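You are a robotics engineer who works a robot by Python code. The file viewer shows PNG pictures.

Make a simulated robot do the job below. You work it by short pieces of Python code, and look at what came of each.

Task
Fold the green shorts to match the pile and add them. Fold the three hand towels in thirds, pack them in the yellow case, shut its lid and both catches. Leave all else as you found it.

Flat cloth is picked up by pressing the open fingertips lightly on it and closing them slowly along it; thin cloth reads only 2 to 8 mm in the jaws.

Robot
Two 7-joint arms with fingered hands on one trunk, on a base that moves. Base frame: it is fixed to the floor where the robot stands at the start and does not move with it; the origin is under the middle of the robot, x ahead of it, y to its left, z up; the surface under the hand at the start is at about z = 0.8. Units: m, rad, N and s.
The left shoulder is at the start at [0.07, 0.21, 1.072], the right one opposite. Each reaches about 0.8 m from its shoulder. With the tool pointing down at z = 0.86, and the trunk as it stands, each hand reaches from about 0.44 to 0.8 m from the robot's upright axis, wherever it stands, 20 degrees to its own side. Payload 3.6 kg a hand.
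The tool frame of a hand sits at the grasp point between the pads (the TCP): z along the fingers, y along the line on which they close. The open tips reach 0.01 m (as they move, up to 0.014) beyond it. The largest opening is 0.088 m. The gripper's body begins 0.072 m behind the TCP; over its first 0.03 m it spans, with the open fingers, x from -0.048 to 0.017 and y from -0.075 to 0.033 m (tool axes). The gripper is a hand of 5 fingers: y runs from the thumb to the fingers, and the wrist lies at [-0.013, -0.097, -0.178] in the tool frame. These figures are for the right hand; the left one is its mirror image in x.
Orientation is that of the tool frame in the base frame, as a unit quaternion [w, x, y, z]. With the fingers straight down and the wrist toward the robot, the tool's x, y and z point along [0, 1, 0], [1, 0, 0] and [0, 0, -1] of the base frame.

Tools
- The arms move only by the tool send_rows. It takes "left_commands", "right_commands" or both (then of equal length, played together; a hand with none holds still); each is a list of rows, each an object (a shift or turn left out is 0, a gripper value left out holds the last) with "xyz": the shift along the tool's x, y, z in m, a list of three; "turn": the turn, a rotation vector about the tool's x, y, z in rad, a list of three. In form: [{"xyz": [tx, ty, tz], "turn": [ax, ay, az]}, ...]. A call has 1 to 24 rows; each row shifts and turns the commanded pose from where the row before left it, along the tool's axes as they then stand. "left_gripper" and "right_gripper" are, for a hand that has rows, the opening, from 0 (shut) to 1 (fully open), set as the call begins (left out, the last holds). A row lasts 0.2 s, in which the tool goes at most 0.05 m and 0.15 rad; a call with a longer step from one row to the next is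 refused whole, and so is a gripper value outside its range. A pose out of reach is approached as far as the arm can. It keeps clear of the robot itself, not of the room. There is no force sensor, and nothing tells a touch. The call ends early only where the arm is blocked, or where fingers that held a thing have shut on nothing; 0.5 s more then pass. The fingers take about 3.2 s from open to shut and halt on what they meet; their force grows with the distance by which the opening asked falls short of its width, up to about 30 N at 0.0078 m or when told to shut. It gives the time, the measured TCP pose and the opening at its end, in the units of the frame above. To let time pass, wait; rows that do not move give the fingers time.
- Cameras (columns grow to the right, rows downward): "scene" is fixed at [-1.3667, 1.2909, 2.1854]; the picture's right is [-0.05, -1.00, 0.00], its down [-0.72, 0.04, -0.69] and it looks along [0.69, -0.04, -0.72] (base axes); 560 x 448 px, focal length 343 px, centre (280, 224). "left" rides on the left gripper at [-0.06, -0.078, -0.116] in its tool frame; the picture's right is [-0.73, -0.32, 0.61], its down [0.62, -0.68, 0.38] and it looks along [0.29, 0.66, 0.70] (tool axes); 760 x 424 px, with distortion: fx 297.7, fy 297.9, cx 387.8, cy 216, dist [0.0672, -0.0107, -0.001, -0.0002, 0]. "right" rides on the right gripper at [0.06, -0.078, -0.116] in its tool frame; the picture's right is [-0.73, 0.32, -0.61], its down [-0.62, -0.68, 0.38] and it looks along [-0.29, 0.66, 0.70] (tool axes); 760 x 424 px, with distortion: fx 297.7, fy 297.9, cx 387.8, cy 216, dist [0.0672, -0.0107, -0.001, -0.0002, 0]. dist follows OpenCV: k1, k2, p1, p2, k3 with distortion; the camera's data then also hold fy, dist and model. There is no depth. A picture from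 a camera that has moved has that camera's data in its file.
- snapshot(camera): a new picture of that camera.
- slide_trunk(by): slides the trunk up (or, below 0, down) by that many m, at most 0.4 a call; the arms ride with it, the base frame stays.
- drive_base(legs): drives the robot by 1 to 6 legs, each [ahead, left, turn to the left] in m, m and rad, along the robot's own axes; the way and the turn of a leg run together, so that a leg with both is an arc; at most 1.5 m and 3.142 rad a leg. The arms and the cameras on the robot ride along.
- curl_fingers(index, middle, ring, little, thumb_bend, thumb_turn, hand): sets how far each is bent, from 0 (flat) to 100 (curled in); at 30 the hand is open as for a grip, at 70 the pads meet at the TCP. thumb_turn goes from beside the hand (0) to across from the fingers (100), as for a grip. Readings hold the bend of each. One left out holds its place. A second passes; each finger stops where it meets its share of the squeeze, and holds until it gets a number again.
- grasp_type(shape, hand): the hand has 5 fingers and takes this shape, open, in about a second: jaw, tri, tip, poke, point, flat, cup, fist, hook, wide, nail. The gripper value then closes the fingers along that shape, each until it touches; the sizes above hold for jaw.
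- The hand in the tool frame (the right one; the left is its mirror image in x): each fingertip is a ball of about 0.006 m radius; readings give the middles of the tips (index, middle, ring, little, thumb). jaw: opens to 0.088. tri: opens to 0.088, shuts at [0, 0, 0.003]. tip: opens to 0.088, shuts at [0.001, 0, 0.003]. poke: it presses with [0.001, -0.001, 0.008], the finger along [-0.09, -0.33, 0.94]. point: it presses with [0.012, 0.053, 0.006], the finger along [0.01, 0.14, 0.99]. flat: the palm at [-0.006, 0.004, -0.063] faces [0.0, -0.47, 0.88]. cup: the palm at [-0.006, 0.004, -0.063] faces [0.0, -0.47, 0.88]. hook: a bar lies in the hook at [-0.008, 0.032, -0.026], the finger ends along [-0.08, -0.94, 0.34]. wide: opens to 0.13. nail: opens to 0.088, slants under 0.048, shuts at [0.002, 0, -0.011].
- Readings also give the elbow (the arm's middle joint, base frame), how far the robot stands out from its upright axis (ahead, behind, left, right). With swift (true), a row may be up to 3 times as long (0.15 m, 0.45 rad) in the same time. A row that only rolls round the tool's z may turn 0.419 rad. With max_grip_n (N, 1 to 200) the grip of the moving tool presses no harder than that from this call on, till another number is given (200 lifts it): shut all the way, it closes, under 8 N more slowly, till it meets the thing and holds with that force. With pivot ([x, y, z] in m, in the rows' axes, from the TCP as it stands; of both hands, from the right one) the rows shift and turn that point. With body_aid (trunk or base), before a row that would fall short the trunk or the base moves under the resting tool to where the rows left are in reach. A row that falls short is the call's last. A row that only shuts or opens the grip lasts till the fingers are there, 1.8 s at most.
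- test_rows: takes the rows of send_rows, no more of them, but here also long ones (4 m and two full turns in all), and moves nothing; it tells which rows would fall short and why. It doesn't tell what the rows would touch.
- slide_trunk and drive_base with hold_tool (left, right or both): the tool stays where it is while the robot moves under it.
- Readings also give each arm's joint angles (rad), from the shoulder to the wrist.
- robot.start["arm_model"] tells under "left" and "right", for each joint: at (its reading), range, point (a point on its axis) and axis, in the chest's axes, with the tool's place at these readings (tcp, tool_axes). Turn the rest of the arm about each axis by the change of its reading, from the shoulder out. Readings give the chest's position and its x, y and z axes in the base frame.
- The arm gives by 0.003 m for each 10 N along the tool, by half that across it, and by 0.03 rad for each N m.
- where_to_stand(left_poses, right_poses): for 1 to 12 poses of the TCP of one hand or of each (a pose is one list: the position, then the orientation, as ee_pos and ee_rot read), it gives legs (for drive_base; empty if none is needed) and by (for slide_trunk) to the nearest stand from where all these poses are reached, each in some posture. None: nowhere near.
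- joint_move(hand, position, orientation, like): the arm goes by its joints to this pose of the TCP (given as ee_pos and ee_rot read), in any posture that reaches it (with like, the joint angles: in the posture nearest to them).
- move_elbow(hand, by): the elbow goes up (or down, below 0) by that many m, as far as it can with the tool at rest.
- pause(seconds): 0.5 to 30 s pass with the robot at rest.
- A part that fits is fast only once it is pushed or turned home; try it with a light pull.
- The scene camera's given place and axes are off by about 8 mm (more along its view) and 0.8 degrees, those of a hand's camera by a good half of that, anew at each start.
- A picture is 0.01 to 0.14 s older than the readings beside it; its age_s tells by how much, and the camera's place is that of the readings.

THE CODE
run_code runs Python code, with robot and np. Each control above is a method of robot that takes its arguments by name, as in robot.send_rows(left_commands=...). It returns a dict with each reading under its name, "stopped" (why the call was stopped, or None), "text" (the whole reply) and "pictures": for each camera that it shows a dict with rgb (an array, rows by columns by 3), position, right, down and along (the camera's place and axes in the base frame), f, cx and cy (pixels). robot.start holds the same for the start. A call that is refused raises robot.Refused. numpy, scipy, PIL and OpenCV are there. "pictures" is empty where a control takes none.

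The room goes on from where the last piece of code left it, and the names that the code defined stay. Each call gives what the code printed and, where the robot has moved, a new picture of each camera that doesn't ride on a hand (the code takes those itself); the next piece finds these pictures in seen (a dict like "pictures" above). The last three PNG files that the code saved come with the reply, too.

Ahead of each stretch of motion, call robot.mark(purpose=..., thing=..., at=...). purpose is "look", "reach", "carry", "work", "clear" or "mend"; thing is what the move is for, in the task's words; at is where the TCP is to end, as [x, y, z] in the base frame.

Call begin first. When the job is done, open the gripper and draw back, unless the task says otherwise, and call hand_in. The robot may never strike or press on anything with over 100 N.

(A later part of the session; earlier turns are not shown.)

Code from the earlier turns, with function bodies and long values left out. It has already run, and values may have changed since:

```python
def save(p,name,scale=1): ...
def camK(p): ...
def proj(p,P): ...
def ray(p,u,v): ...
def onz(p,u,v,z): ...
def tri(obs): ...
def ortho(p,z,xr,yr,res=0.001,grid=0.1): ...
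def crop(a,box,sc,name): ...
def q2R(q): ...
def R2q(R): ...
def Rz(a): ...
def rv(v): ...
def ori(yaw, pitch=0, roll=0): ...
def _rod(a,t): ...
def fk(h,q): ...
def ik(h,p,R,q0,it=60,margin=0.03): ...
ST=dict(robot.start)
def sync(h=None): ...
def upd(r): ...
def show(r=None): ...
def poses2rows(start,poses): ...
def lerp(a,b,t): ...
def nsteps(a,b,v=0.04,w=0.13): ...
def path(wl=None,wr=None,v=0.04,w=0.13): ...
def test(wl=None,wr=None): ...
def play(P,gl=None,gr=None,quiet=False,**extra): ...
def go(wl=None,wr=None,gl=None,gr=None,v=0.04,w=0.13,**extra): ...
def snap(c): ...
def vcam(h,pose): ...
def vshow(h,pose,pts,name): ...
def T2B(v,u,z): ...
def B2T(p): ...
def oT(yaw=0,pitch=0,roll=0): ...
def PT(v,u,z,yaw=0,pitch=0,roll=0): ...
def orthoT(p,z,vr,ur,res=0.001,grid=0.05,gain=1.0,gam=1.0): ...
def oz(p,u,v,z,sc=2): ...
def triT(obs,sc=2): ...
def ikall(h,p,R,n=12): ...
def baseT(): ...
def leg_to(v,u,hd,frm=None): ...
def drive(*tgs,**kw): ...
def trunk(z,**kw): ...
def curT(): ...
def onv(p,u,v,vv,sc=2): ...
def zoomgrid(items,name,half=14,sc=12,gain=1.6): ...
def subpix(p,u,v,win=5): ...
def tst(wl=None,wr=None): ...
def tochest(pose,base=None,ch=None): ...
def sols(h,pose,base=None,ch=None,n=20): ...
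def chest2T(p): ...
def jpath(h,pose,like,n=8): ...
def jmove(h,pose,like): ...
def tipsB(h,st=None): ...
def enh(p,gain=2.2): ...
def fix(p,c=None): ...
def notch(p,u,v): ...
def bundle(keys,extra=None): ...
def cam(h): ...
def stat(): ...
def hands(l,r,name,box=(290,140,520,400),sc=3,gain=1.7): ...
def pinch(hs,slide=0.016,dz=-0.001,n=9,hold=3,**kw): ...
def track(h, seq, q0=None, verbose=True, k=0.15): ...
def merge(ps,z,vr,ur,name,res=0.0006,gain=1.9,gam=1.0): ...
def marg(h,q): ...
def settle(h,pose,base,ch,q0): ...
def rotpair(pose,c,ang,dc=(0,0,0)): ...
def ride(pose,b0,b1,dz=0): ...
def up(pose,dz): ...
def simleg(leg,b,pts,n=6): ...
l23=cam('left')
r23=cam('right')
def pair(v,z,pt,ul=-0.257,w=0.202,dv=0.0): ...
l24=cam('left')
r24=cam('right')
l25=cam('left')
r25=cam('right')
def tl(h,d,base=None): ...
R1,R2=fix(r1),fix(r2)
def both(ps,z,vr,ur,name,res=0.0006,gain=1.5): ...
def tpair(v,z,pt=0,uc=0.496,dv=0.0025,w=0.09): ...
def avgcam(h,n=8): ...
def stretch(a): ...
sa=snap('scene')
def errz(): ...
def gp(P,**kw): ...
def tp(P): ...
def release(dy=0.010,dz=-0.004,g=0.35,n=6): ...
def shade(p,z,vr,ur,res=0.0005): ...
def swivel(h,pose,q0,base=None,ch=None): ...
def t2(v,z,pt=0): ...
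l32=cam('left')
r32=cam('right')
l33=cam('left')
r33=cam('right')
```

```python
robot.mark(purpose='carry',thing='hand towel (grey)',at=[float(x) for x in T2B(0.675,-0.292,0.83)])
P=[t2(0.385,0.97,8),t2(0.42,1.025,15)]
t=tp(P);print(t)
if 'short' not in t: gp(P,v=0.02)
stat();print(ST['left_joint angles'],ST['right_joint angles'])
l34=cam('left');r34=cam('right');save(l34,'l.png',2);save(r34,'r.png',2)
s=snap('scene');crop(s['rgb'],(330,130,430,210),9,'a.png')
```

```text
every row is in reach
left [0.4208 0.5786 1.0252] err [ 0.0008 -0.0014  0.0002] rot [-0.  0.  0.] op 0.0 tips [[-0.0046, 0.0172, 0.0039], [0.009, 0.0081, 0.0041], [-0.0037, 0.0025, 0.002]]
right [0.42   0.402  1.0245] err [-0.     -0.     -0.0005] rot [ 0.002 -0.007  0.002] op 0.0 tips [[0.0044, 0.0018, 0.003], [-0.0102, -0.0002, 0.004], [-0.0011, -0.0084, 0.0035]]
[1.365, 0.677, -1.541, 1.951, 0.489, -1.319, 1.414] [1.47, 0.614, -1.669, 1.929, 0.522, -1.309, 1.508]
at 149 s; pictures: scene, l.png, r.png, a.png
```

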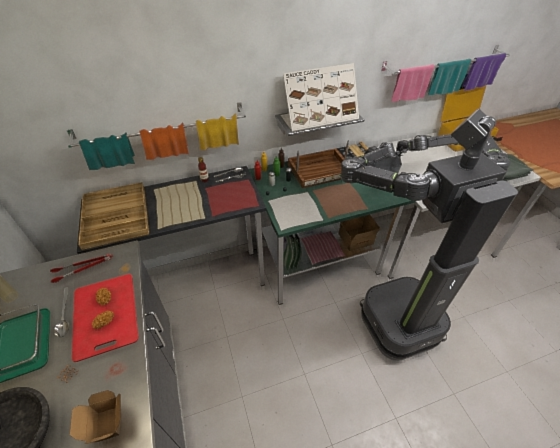

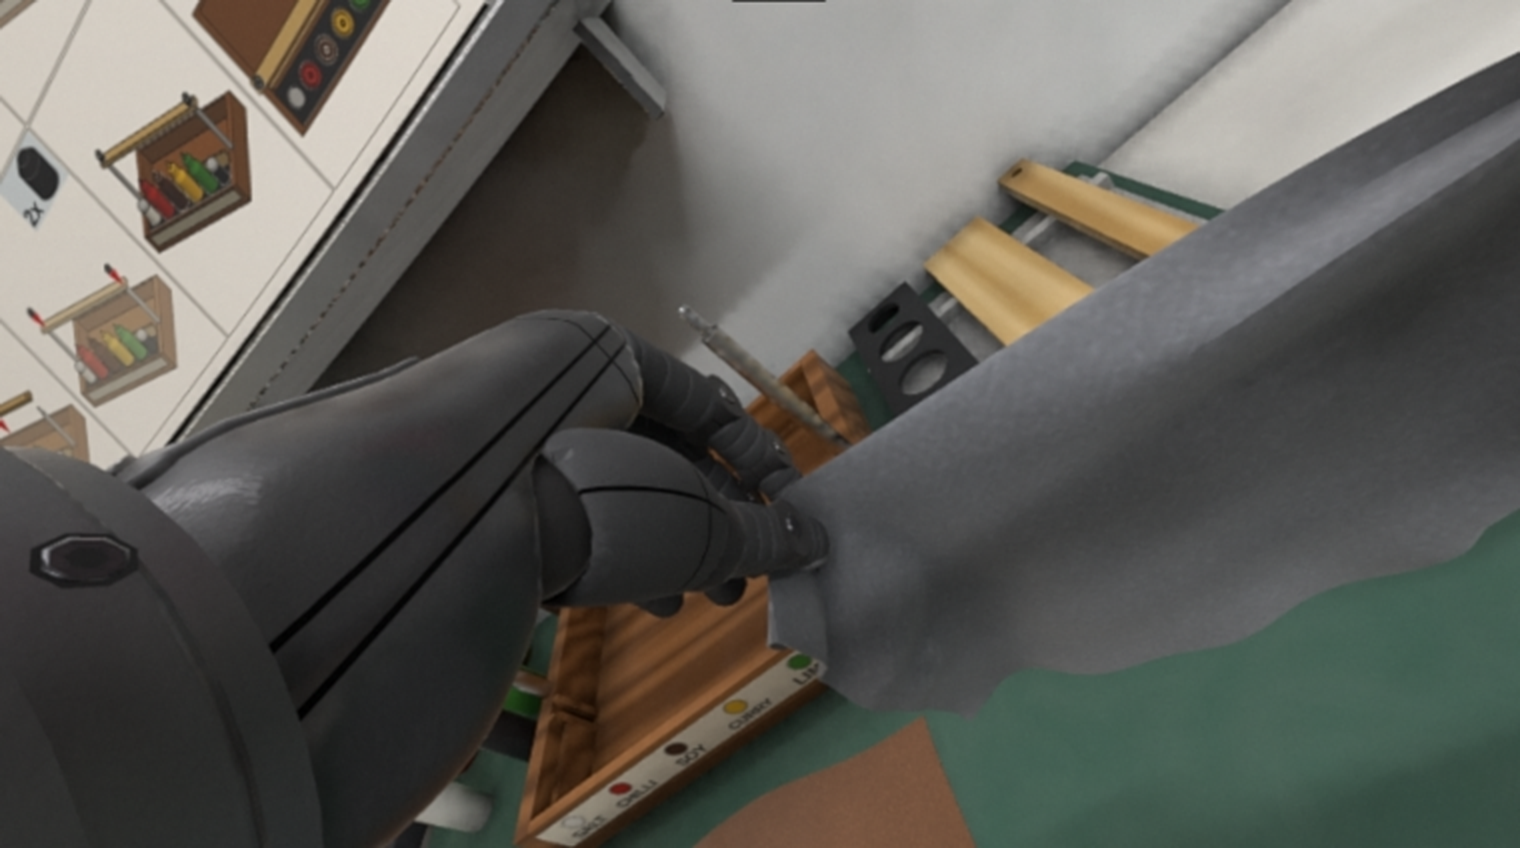

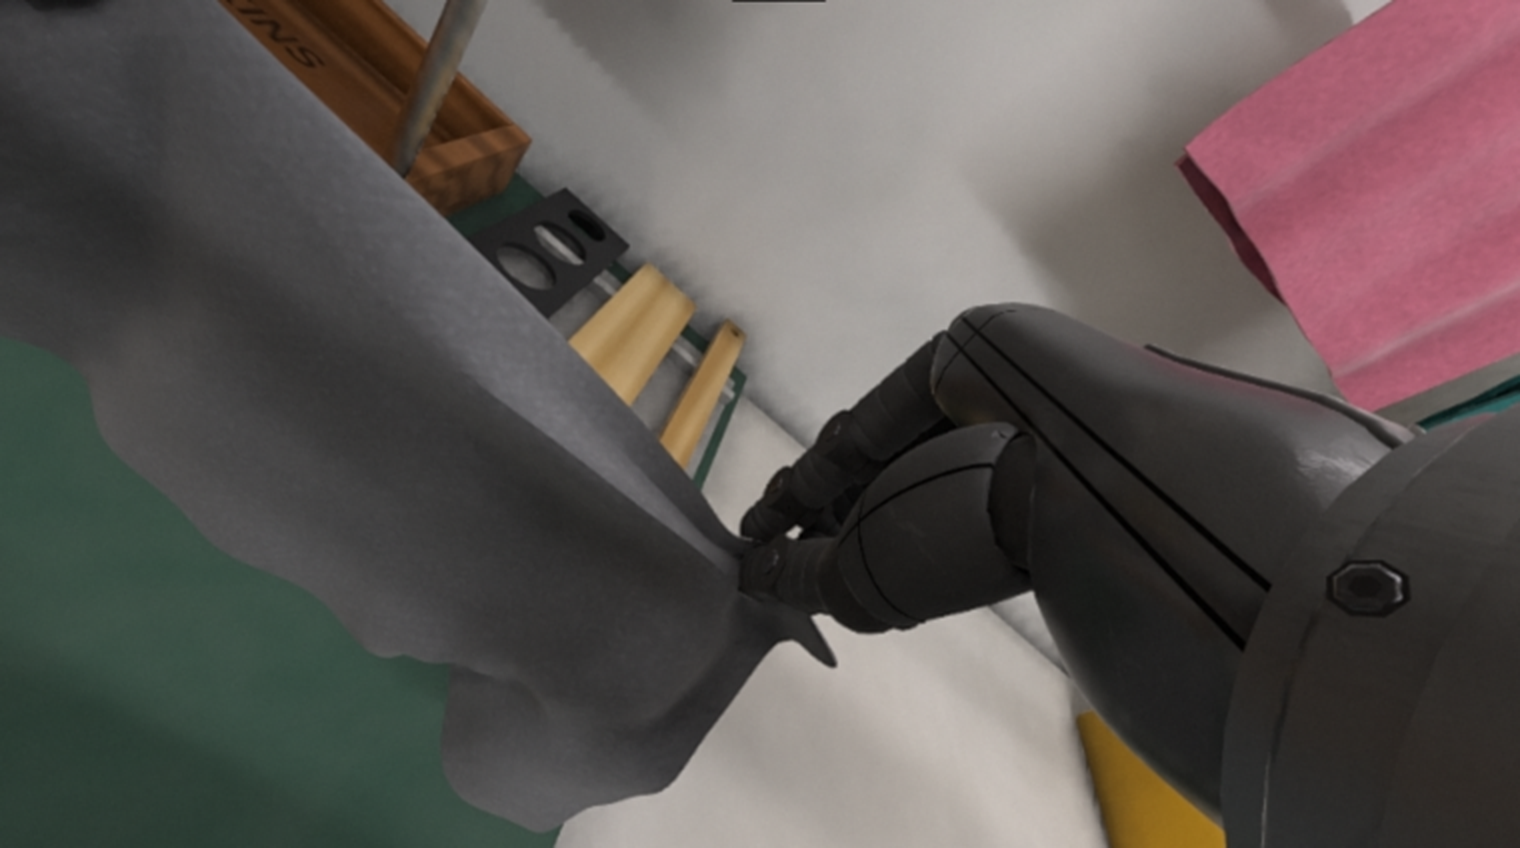

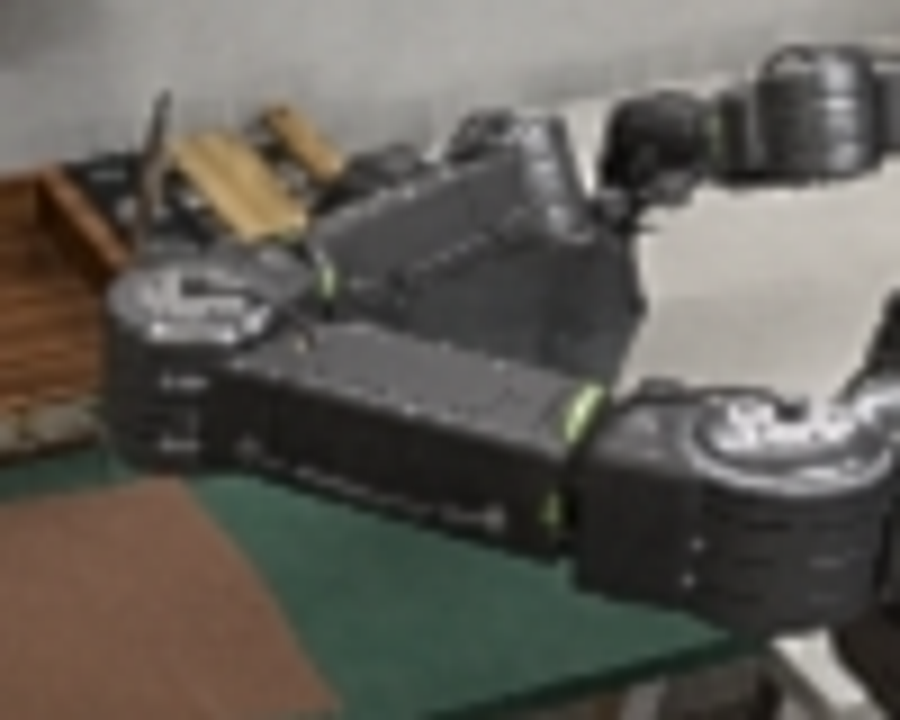

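```python
for a,b in(((1010,675),(25,342)),((1085,674),(97,420)),((1250,637),(215,545)),((1320,592),(300,588)),((1475,548),(378,655))):
    print(triT([(l34,*a),(r34,*b)]))
for u,v in((972,716),(870,712)):print('L',onv(l34,u,v,0.42),onv(l34,u,v,0.44))
for u,v in((545,831),(445,770),(665,790)):print('R',onv(r34,u,v,0.42),onv(r34,u,v,0.40))
print(ST['stands out'])
def cpair(v,z,pt=0,uc=-0.381,w=0.089): return PT(v,uc+w,z,0,pt),PT(v,uc-w,z,0,pt)
bc=(0.09,-0.215,0)
for i,h in enumerate(('left','right')):
    track(h,[(cpair(*a)[i],bc,1.24) for a in((0.70,1.10,10),(0.745,1.0,10),(0.64,0.92,10),(0.72,0.83,5))])
```

```text
(array([0.4306, 0.5751, 0.9113]), [0.0001, 0.0001])
(array([0.4268, 0.5549, 0.8991]), [0.0015, 0.0015])
(array([0.4097, 0.5086, 0.9067]), [0.0007, 0.0007])
(array([0.4148, 0.4861, 0.8986]), [0.0001, 0.0001])
(array([0.4037, 0.4567, 0.9091]), [0.0004, 0.0004])
L [0.42  0.591 0.921] [0.44  0.604 0.883]
L [0.42  0.61  0.954] [0.44  0.628 0.922]
R [0.42  0.348 0.808] [0.4   0.369 0.865]
R [0.42  0.403 0.817] [0.4   0.414 0.872]
R [0.42  0.34  0.891] [0.4   0.363 0.932]
[0.61, 0.27, 0.44, 0.43]
   left [ 1.76  0.08 -1.77  1.38  0.97 -1.26  1.47] err 0.000 elbow [0.37 0.2  0.05]
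   left [ 1.58 -0.03 -1.9   1.09  0.88 -1.03  1.46] err 0.000 elbow [ 0.37  0.17 -0.  ]
   left [ 1.5   0.04 -2.01  1.5   0.63 -1.21  1.86] err 0.000 elbow [ 0.37  0.19 -0.03]
   left [ 1.22 -0.16 -1.95  0.73  0.73 -0.83  1.46] err 0.000 elbow [ 0.34  0.13 -0.11]
   right [ 1.72  0.99 -1.71  1.79  0.99 -1.01  1.  ] err 0.000 elbow [ 0.26 -0.45  0.02]
   right [ 1.51  0.86 -1.75  1.53  0.84 -0.79  1.05] err 0.000 elbow [ 0.29 -0.42 -0.02]
   right [ 1.28  1.06 -1.74  1.9   0.42 -0.86  1.38] err 0.000 elbow [ 0.24 -0.46 -0.06]
   right [ 1.19  0.73 -1.76  1.29  0.61 -0.59  1.19] err 0.000 elbow [ 0.3  -0.39 -0.1 ]
at 149 s; pictures: none, as the robot has not moved
```

```python
print('purple BL',triT([(l25,722,170),(r25,699,14),(l24,586,49)]))
print('purple BR',triT([(r25,848,188),(r24,987,69),(r23,1093,68)]))
print('purple top R',triT([(r25,966,58),(sa,1517/3*2,162/3*2)]),'teal BR',triT([(l25,695,198),(l24,547,97),(l23,465,92)]),'teal top',triT([(l25,474,218),(l24,169,103)]))
print(triT([(R2,1145,152),(r23,1093,68)]),oz(R2,970,76,1.14),oz(R2,830,12,1.14),oz(R2,1100,123,1.14))
```

```text
purple BL (array([ 0.7142, -0.2586,  1.1706]), [0.0012, 0.0006, 0.0018])
purple BR (array([ 0.7418, -0.482 ,  1.1752]), [0.0009, 0.0009, 0.0007])
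purple top R (array([ 0.7319, -0.4809,  1.3594]), [0.0143, 0.0143]) teal BR (array([ 0.72  , -0.2106,  1.1749]), [0.0064, 0.0027, 0.0044]) teal top (array([0.7369, 0.0198, 1.3734]), [0.0011, 0.0011])
(array([ 0.7257, -0.4781,  1.1791]), [0.0017, 0.0017]) [ 0.7787 -0.3924  1.14  ] [ 0.7708 -0.2894  1.14  ] [ 0.7984 -0.5348  1.14  ]
at 149 s; pictures: none, as the robot has not moved
```

```python
b=baseT()
P=[tpair(b[0]+0.55,1.095,10,uc=b[1]-0.15,dv=0,w=0.089)]
t=tp(P);print(t)
if 'short' not in t:
    gp(P,v=0.03);print(ST['left_joint angles'],ST['right_joint angles'])
    drive((-0.12,-0.06,0),(0.09,-0.215,0));curT()
    l35=cam('left');r35=cam('right');save(l35,'l.png',2);save(r35,'r.png',2)
    s=snap('scene');crop(s['rgb'],(410,80,530,190),8,'a.png')
```

```text
every row is in reach
[1.936, 0.141, -1.925, 1.723, 1.031, -1.269, 1.751] [1.642, 1.112, -1.606, 2.089, 0.883, -1.159, 1.131]
legs [[ 0.039 -0.544  0.006]
 [ 0.21  -0.155  0.   ]] now [ 0.0952 -0.2139 -0.1447] None
left [ 0.6456 -0.2766  1.0934] open 0.0
right [ 0.645  -0.452   1.0946] open 0.0
at 159 s; pictures: scene, l.png, r.png, a.png
```

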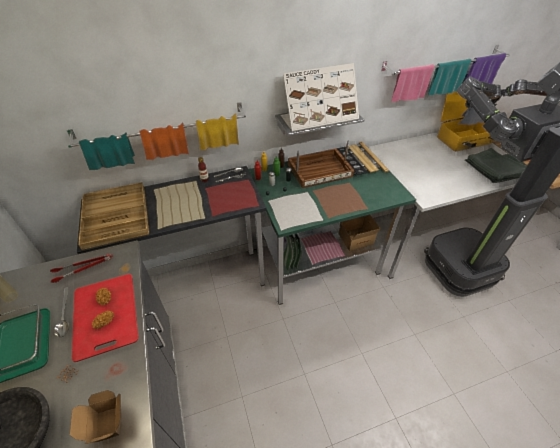

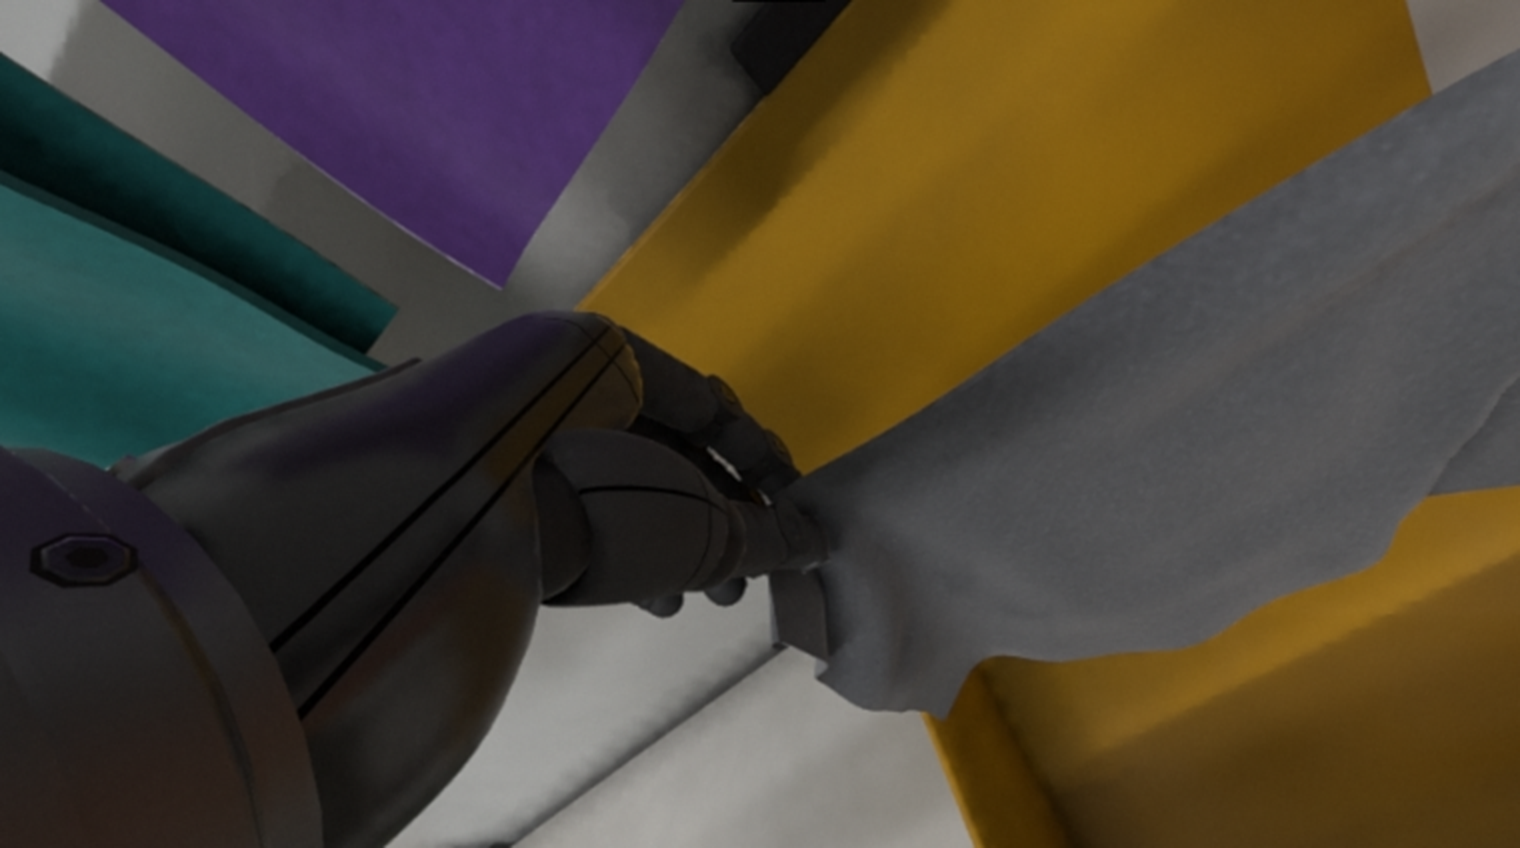

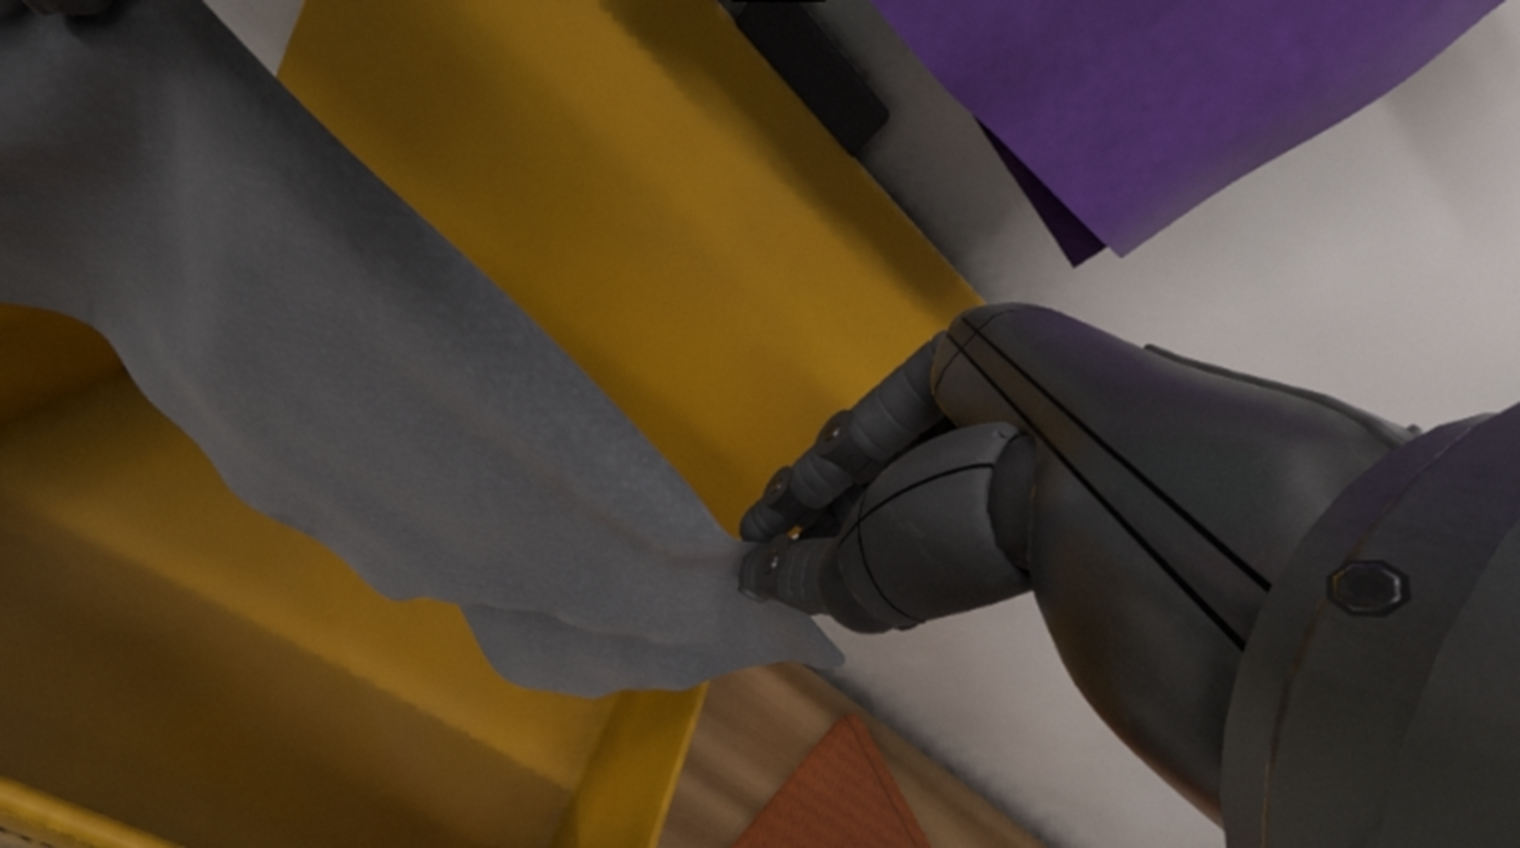

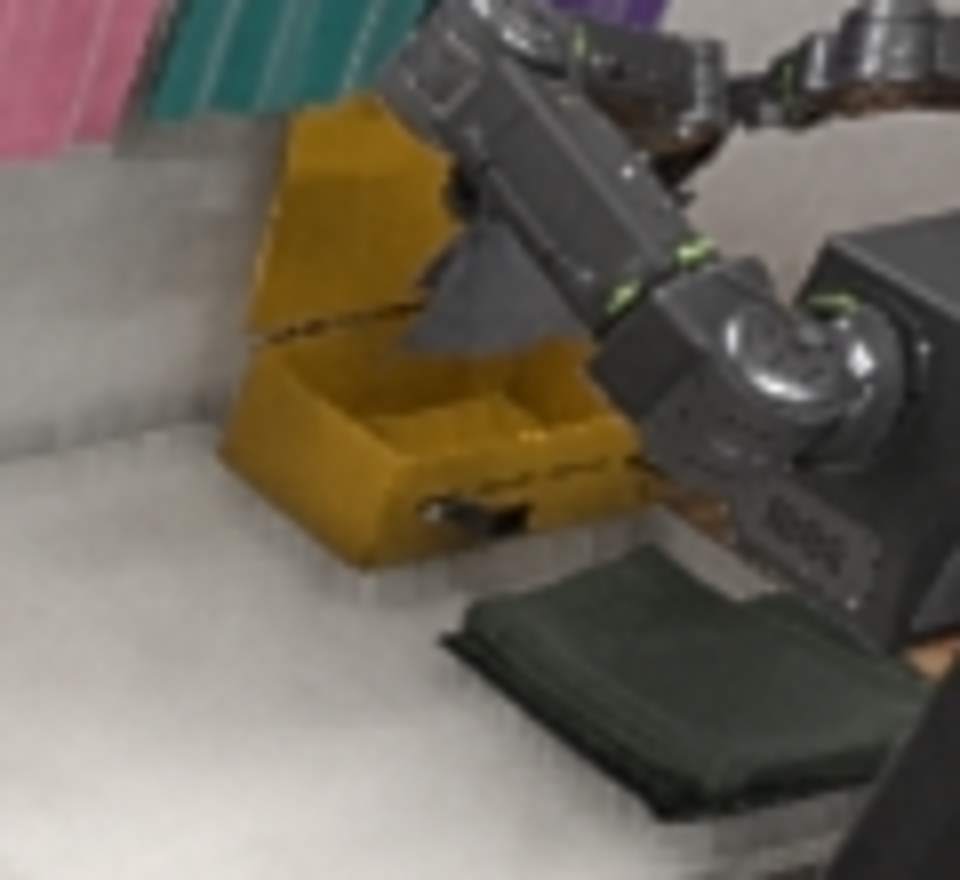

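```python
for a,b in(((990,657),(20,305)),((1075,661),(110,345)),((1210,640),(240,497)),((1270,603),(305,532)),((1385,560),(395,598)),((1428,495),(460,604))):
    print(triT([(l35,*a),(r35,*b)]))
print('left corner',triT([(l35,945,717),(s,(395/8+410)*2,(350/8+80)*2)]),onv(l35,945,717,0.65),onv(l35,945,717,0.67))
for u,v in((500,675),(590,697),(680,690)):print('R',onv(r35,u,v,0.65),onv(r35,u,v,0.67),onv(r35,u,v,0.69))
crop(enh(l35,2.6),(360,150,760,400),3.5,'b.png');crop(enh(r35,2.6),(0,100,440,380),3.3,'c.png')
```

```text
(array([ 0.6388, -0.283 ,  1.0088]), [0.0004, 0.0004])
(array([ 0.6213, -0.3105,  1.035 ]), [0.0059, 0.0059])
(array([ 0.629 , -0.3381,  0.9863]), [0.0058, 0.0058])
(array([ 0.6301, -0.3563,  0.986 ]), [0.0054, 0.0054])
(array([ 0.6332, -0.387 ,  0.9692]), [0.0059, 0.0059])
(array([ 0.6388, -0.4044,  0.9776]), [0.0052, 0.0052])
left corner (array([ 0.6566, -0.2371,  0.9488]), [0.0001, 0.0001]) [ 0.65  -0.243  0.964] [ 0.67  -0.225  0.918]
R [ 0.65  -0.439  0.932] [ 0.67  -0.449  0.882] [ 0.69  -0.458  0.833]
R [ 0.65  -0.47   0.956] [ 0.67  -0.485  0.911] [ 0.69  -0.501  0.866]
R [ 0.65  -0.487  0.997] [ 0.67  -0.505  0.96 ] [ 0.69  -0.523  0.923]
at 159 s; pictures: b.png, c.png
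```

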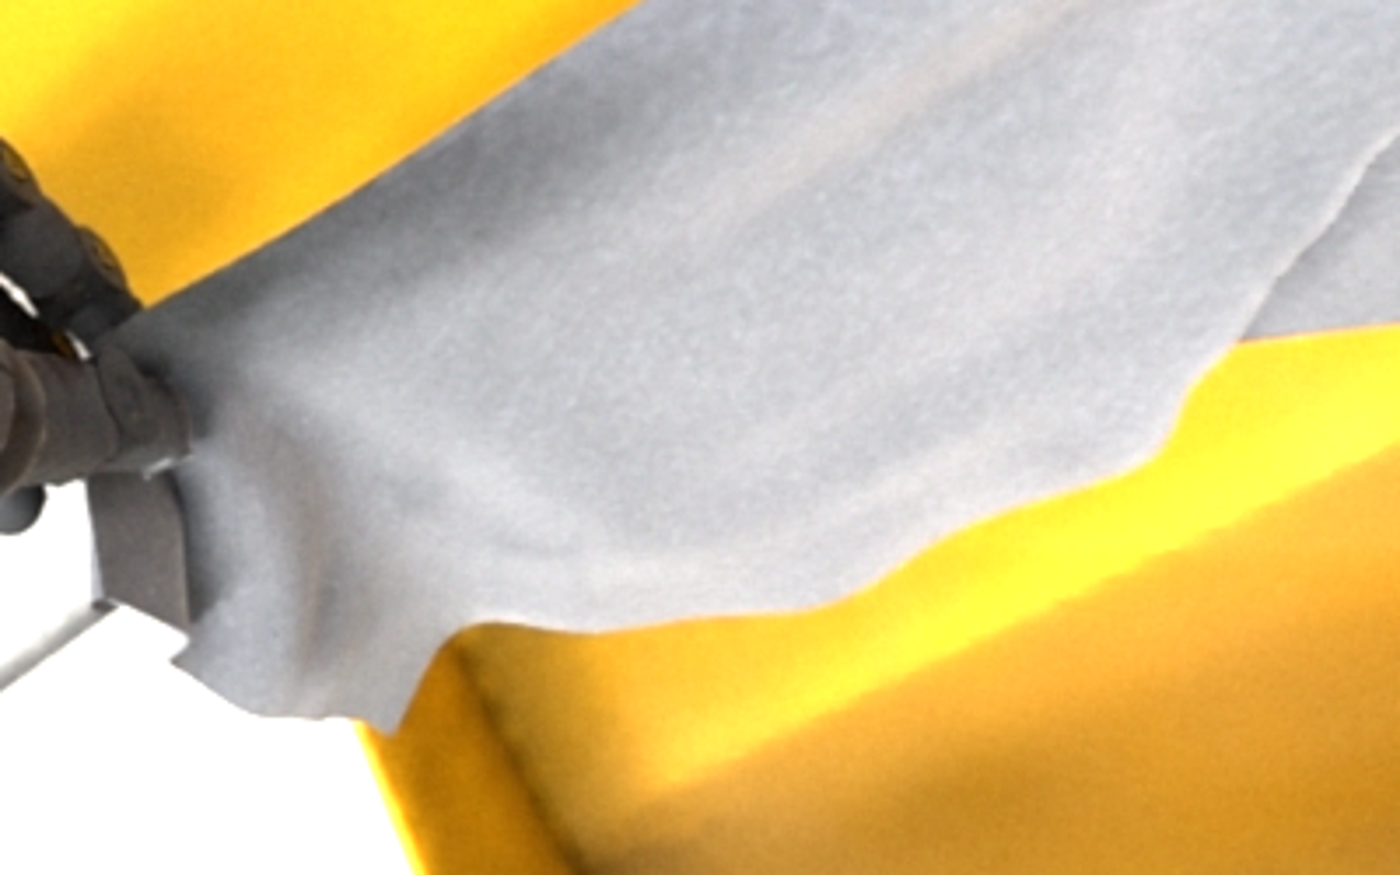

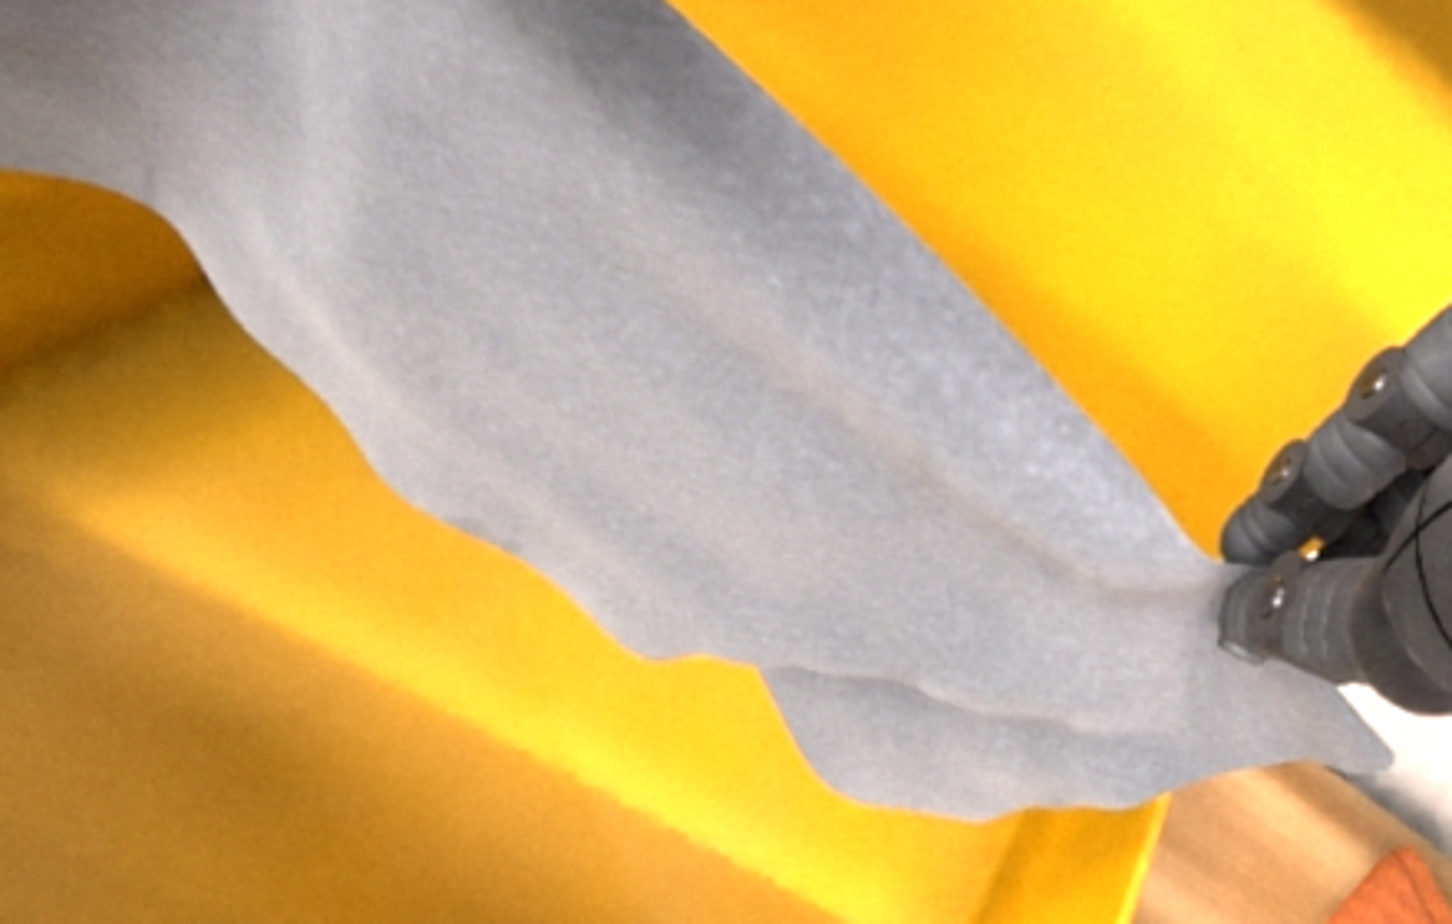

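```python
def cp(v,z,pt=10): return cpair(v,z,pt,uc=-0.383,w=0.0885)
P=[cp(0.68,1.04),cp(0.742,0.985),cp(0.740,0.955),cp(0.68,0.922),cp(0.622,0.897)]
P2=[cp(0.645,0.888,8),cp(0.718,0.83,4)]
t=tp(P+P2);print(t)
if 'short' not in t:
    gp(P,v=[0.02,0.02,0.012,0.012,0.012]);stat()
    l36=cam('left');r36=cam('right');save(l36,'l.png',2);save(r36,'r.png',2)
    s=snap('scene');crop(s['rgb'],(425,90,505,160),12,'a.png')
```

```text
every row is in reach
left [ 0.6215 -0.2935  0.8977] err [-0.0005  0.001   0.0007] rot [-0.002  0.003 -0.003] op 0.0 tips [[-0.0046, 0.0172, 0.0039], [0.009, 0.0081, 0.0041], [-0.0037, 0.0025, 0.002]]
right [ 0.6219 -0.4707  0.8981] err [-0.0001  0.0008  0.0011] rot [-0.002 -0.004 -0.002] op 0.0 tips [[0.0044, 0.0018, 0.003], [-0.0102, -0.0002, 0.004], [-0.0011, -0.0084, 0.0035]]
at 170 s; pictures: scene, l.png, r.png, a.png
```

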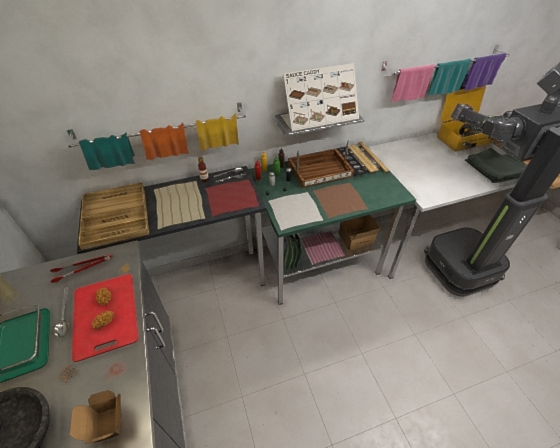

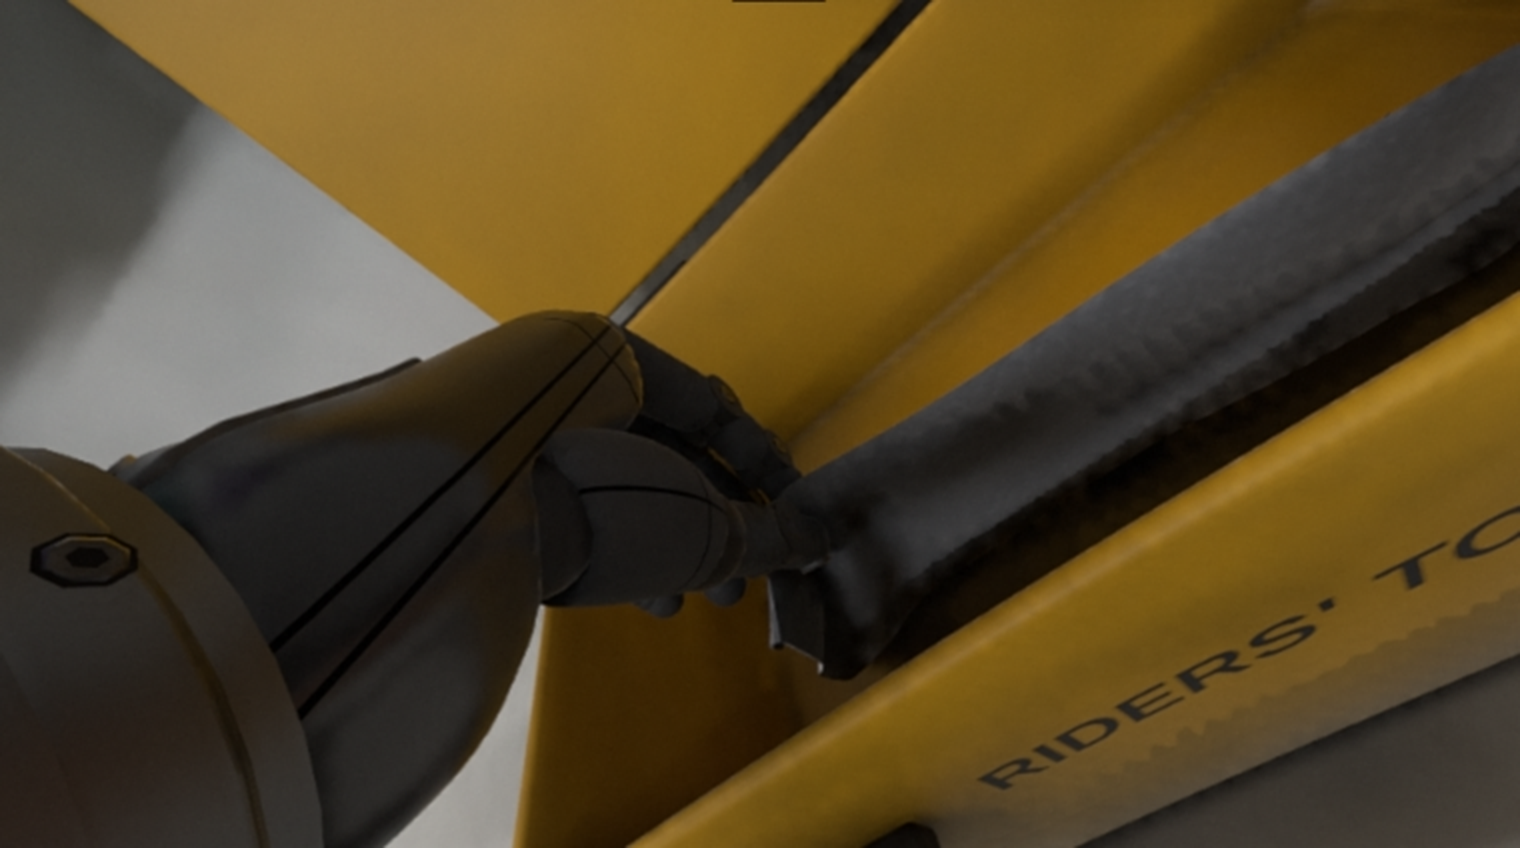

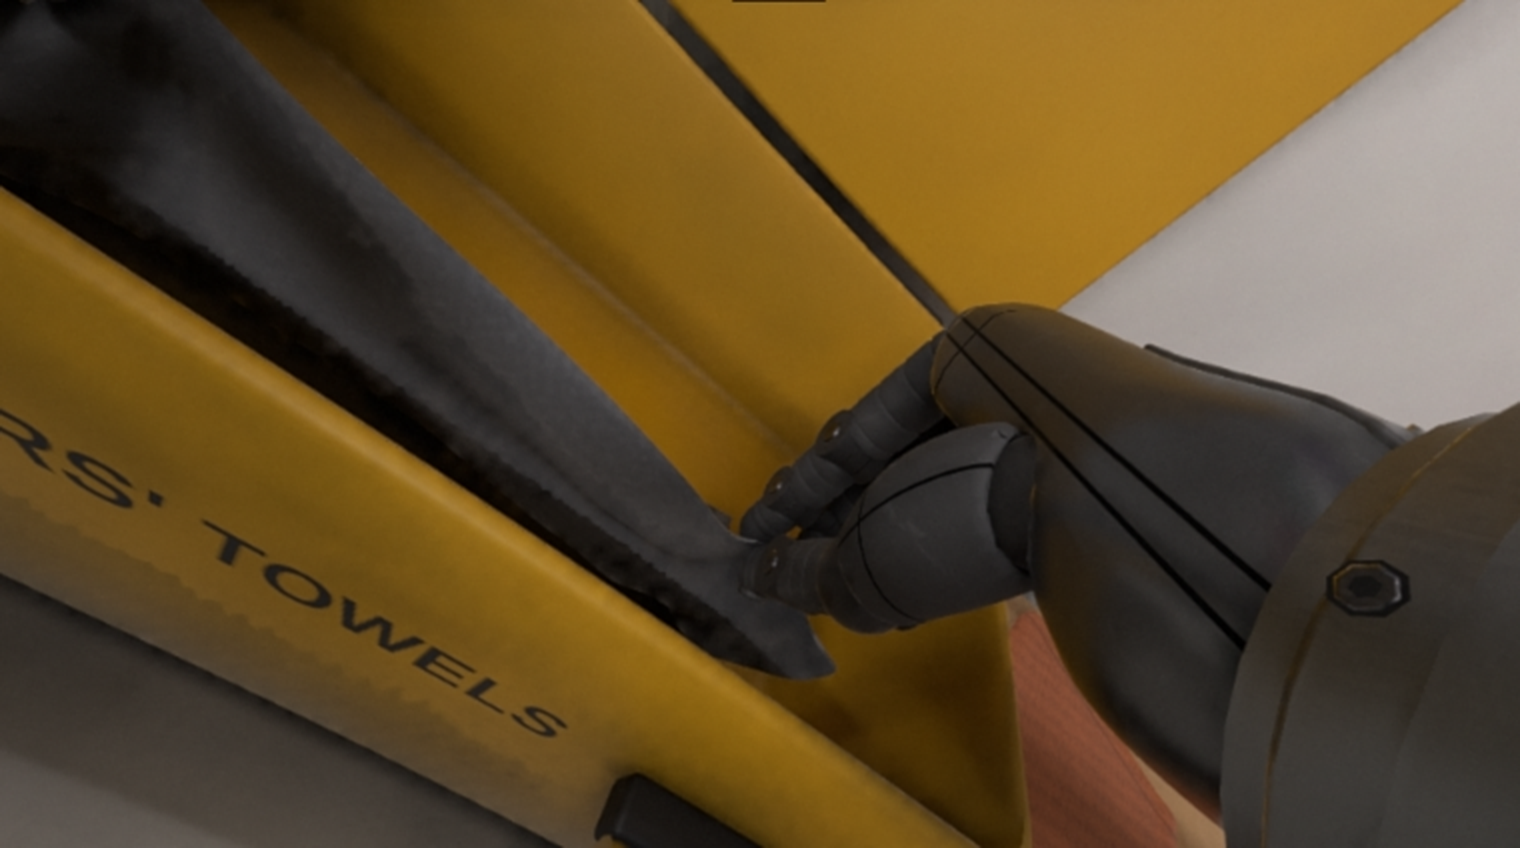

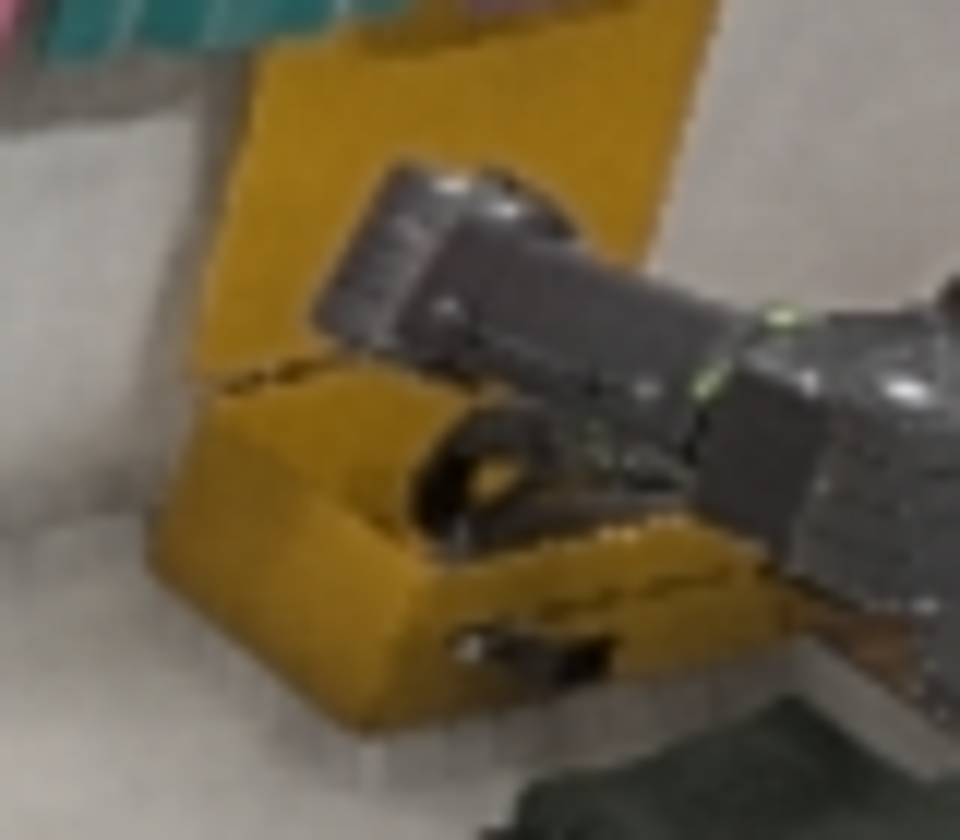

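```python
print('peek',oz(r36,724,514,0.812),'sil',[oz(r36,u,v,0.812) for u,v in((690,490),(560,350),(400,200),(260,60))],[oz(l36,u,v,0.812) for u,v in((850,450),(1100,290),(1400,112))])
print('floor back',oz(r36,620,303,0.808),oz(l36,1050,218,0.808))
crop(enh(r36,3.5),(250,180,450,350),6,'a.png');crop(enh(l36,4),(370,130,620,350),5,'b.png')
```

```text
peek [ 0.7007 -0.4911  0.812 ] sil [array([ 0.6995, -0.4716,  0.812 ]), array([ 0.7175, -0.3928,  0.812 ]), array([ 0.7278, -0.3138,  0.812 ]), array([ 0.7395, -0.2519,  0.812 ])] [array([ 0.7337, -0.2887,  0.812 ]), array([ 0.7164, -0.409 ,  0.812 ]), array([ 0.6988, -0.4973,  0.812 ])]
floor back [ 0.7753 -0.3969  0.808 ] [ 0.7773 -0.4233  0.808 ]
at 170 s; pictures: a.png, b.png
```

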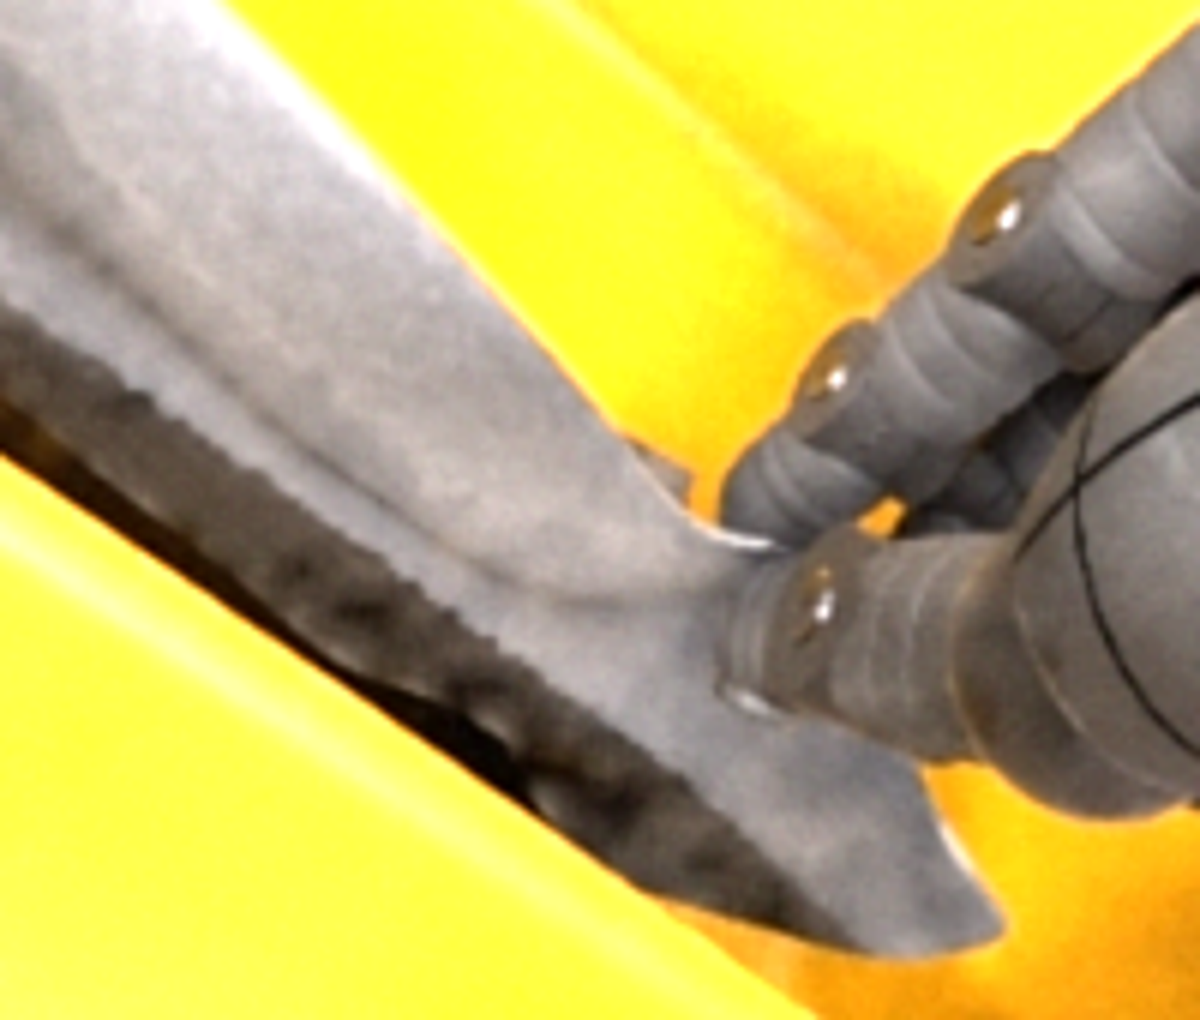

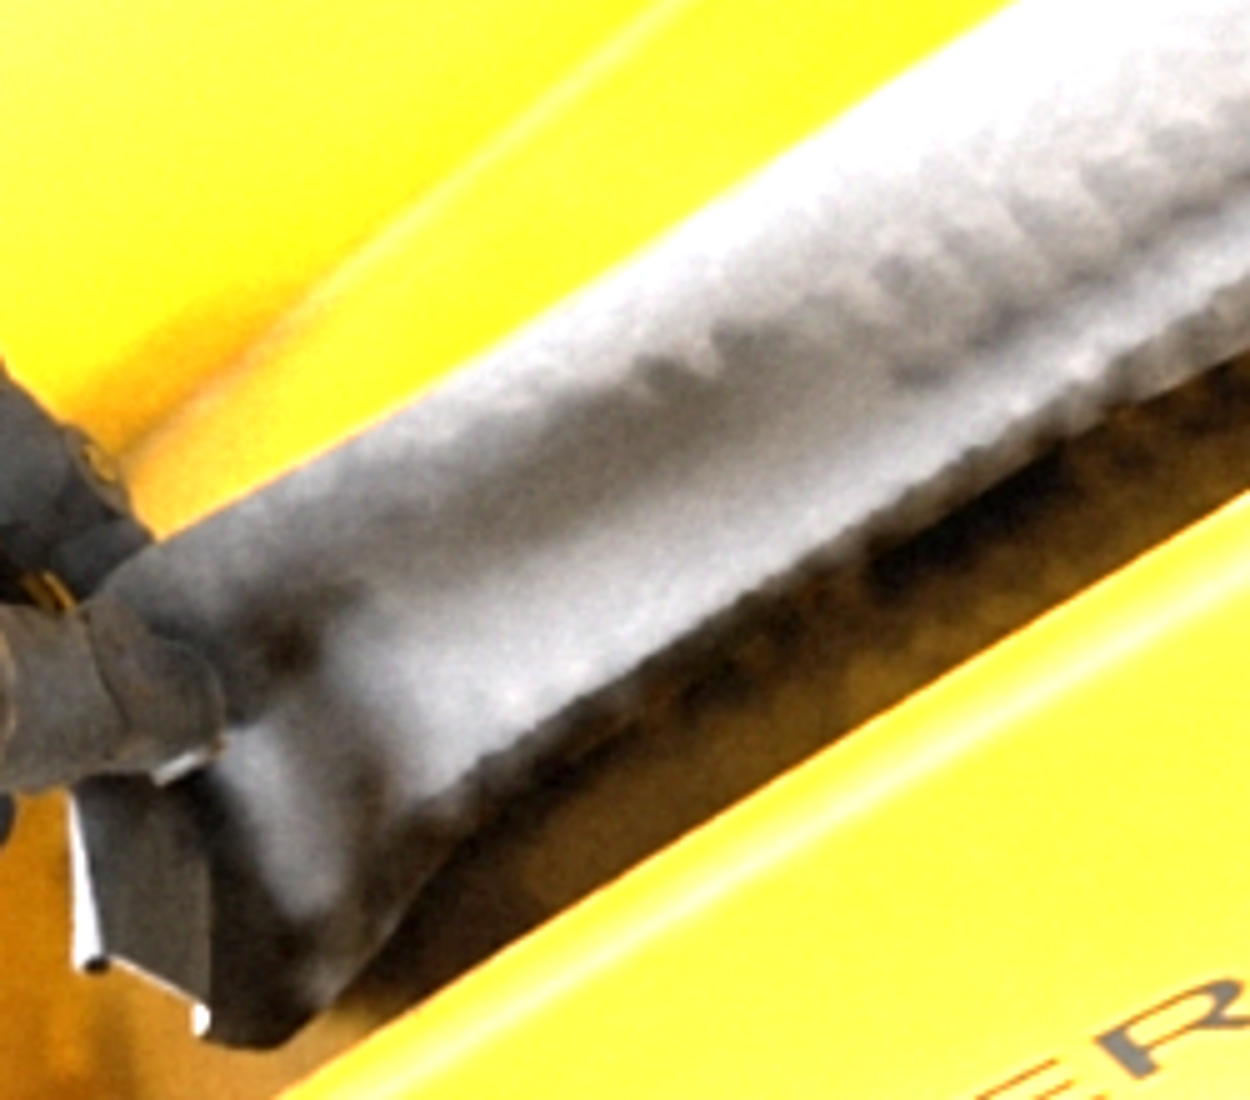

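```python
P=[cp(0.632,0.888,9),cp(0.668,0.866,6),cp(0.698,0.842,3),cp(0.706,0.832,2)]
print(tp(P));gp(P,v=0.011);stat()
l37=cam('left');r37=cam('right')
crop(enh(l37,3),(300,0,760,424),3,'a.png');crop(enh(r37,3),(0,0,480,424),3,'b.png')
```

```text
every row is in reach
left [ 0.7058 -0.293   0.8328] err [-0.0002  0.0015  0.0008] rot [-0.001  0.002 -0.002] op 0.0 tips [[-0.0046, 0.0172, 0.0039], [0.009, 0.0081, 0.0041], [-0.0037, 0.0025, 0.002]]
right [ 0.706  -0.4711  0.8325] err [-0.      0.0004  0.0005] rot [-0.003  0.003  0.005] op 0.0 tips [[0.0044, 0.0018, 0.003], [-0.0102, -0.0002, 0.004], [-0.0011, -0.0084, 0.0035]]
at 173 s; pictures: scene, a.png, b.png
```

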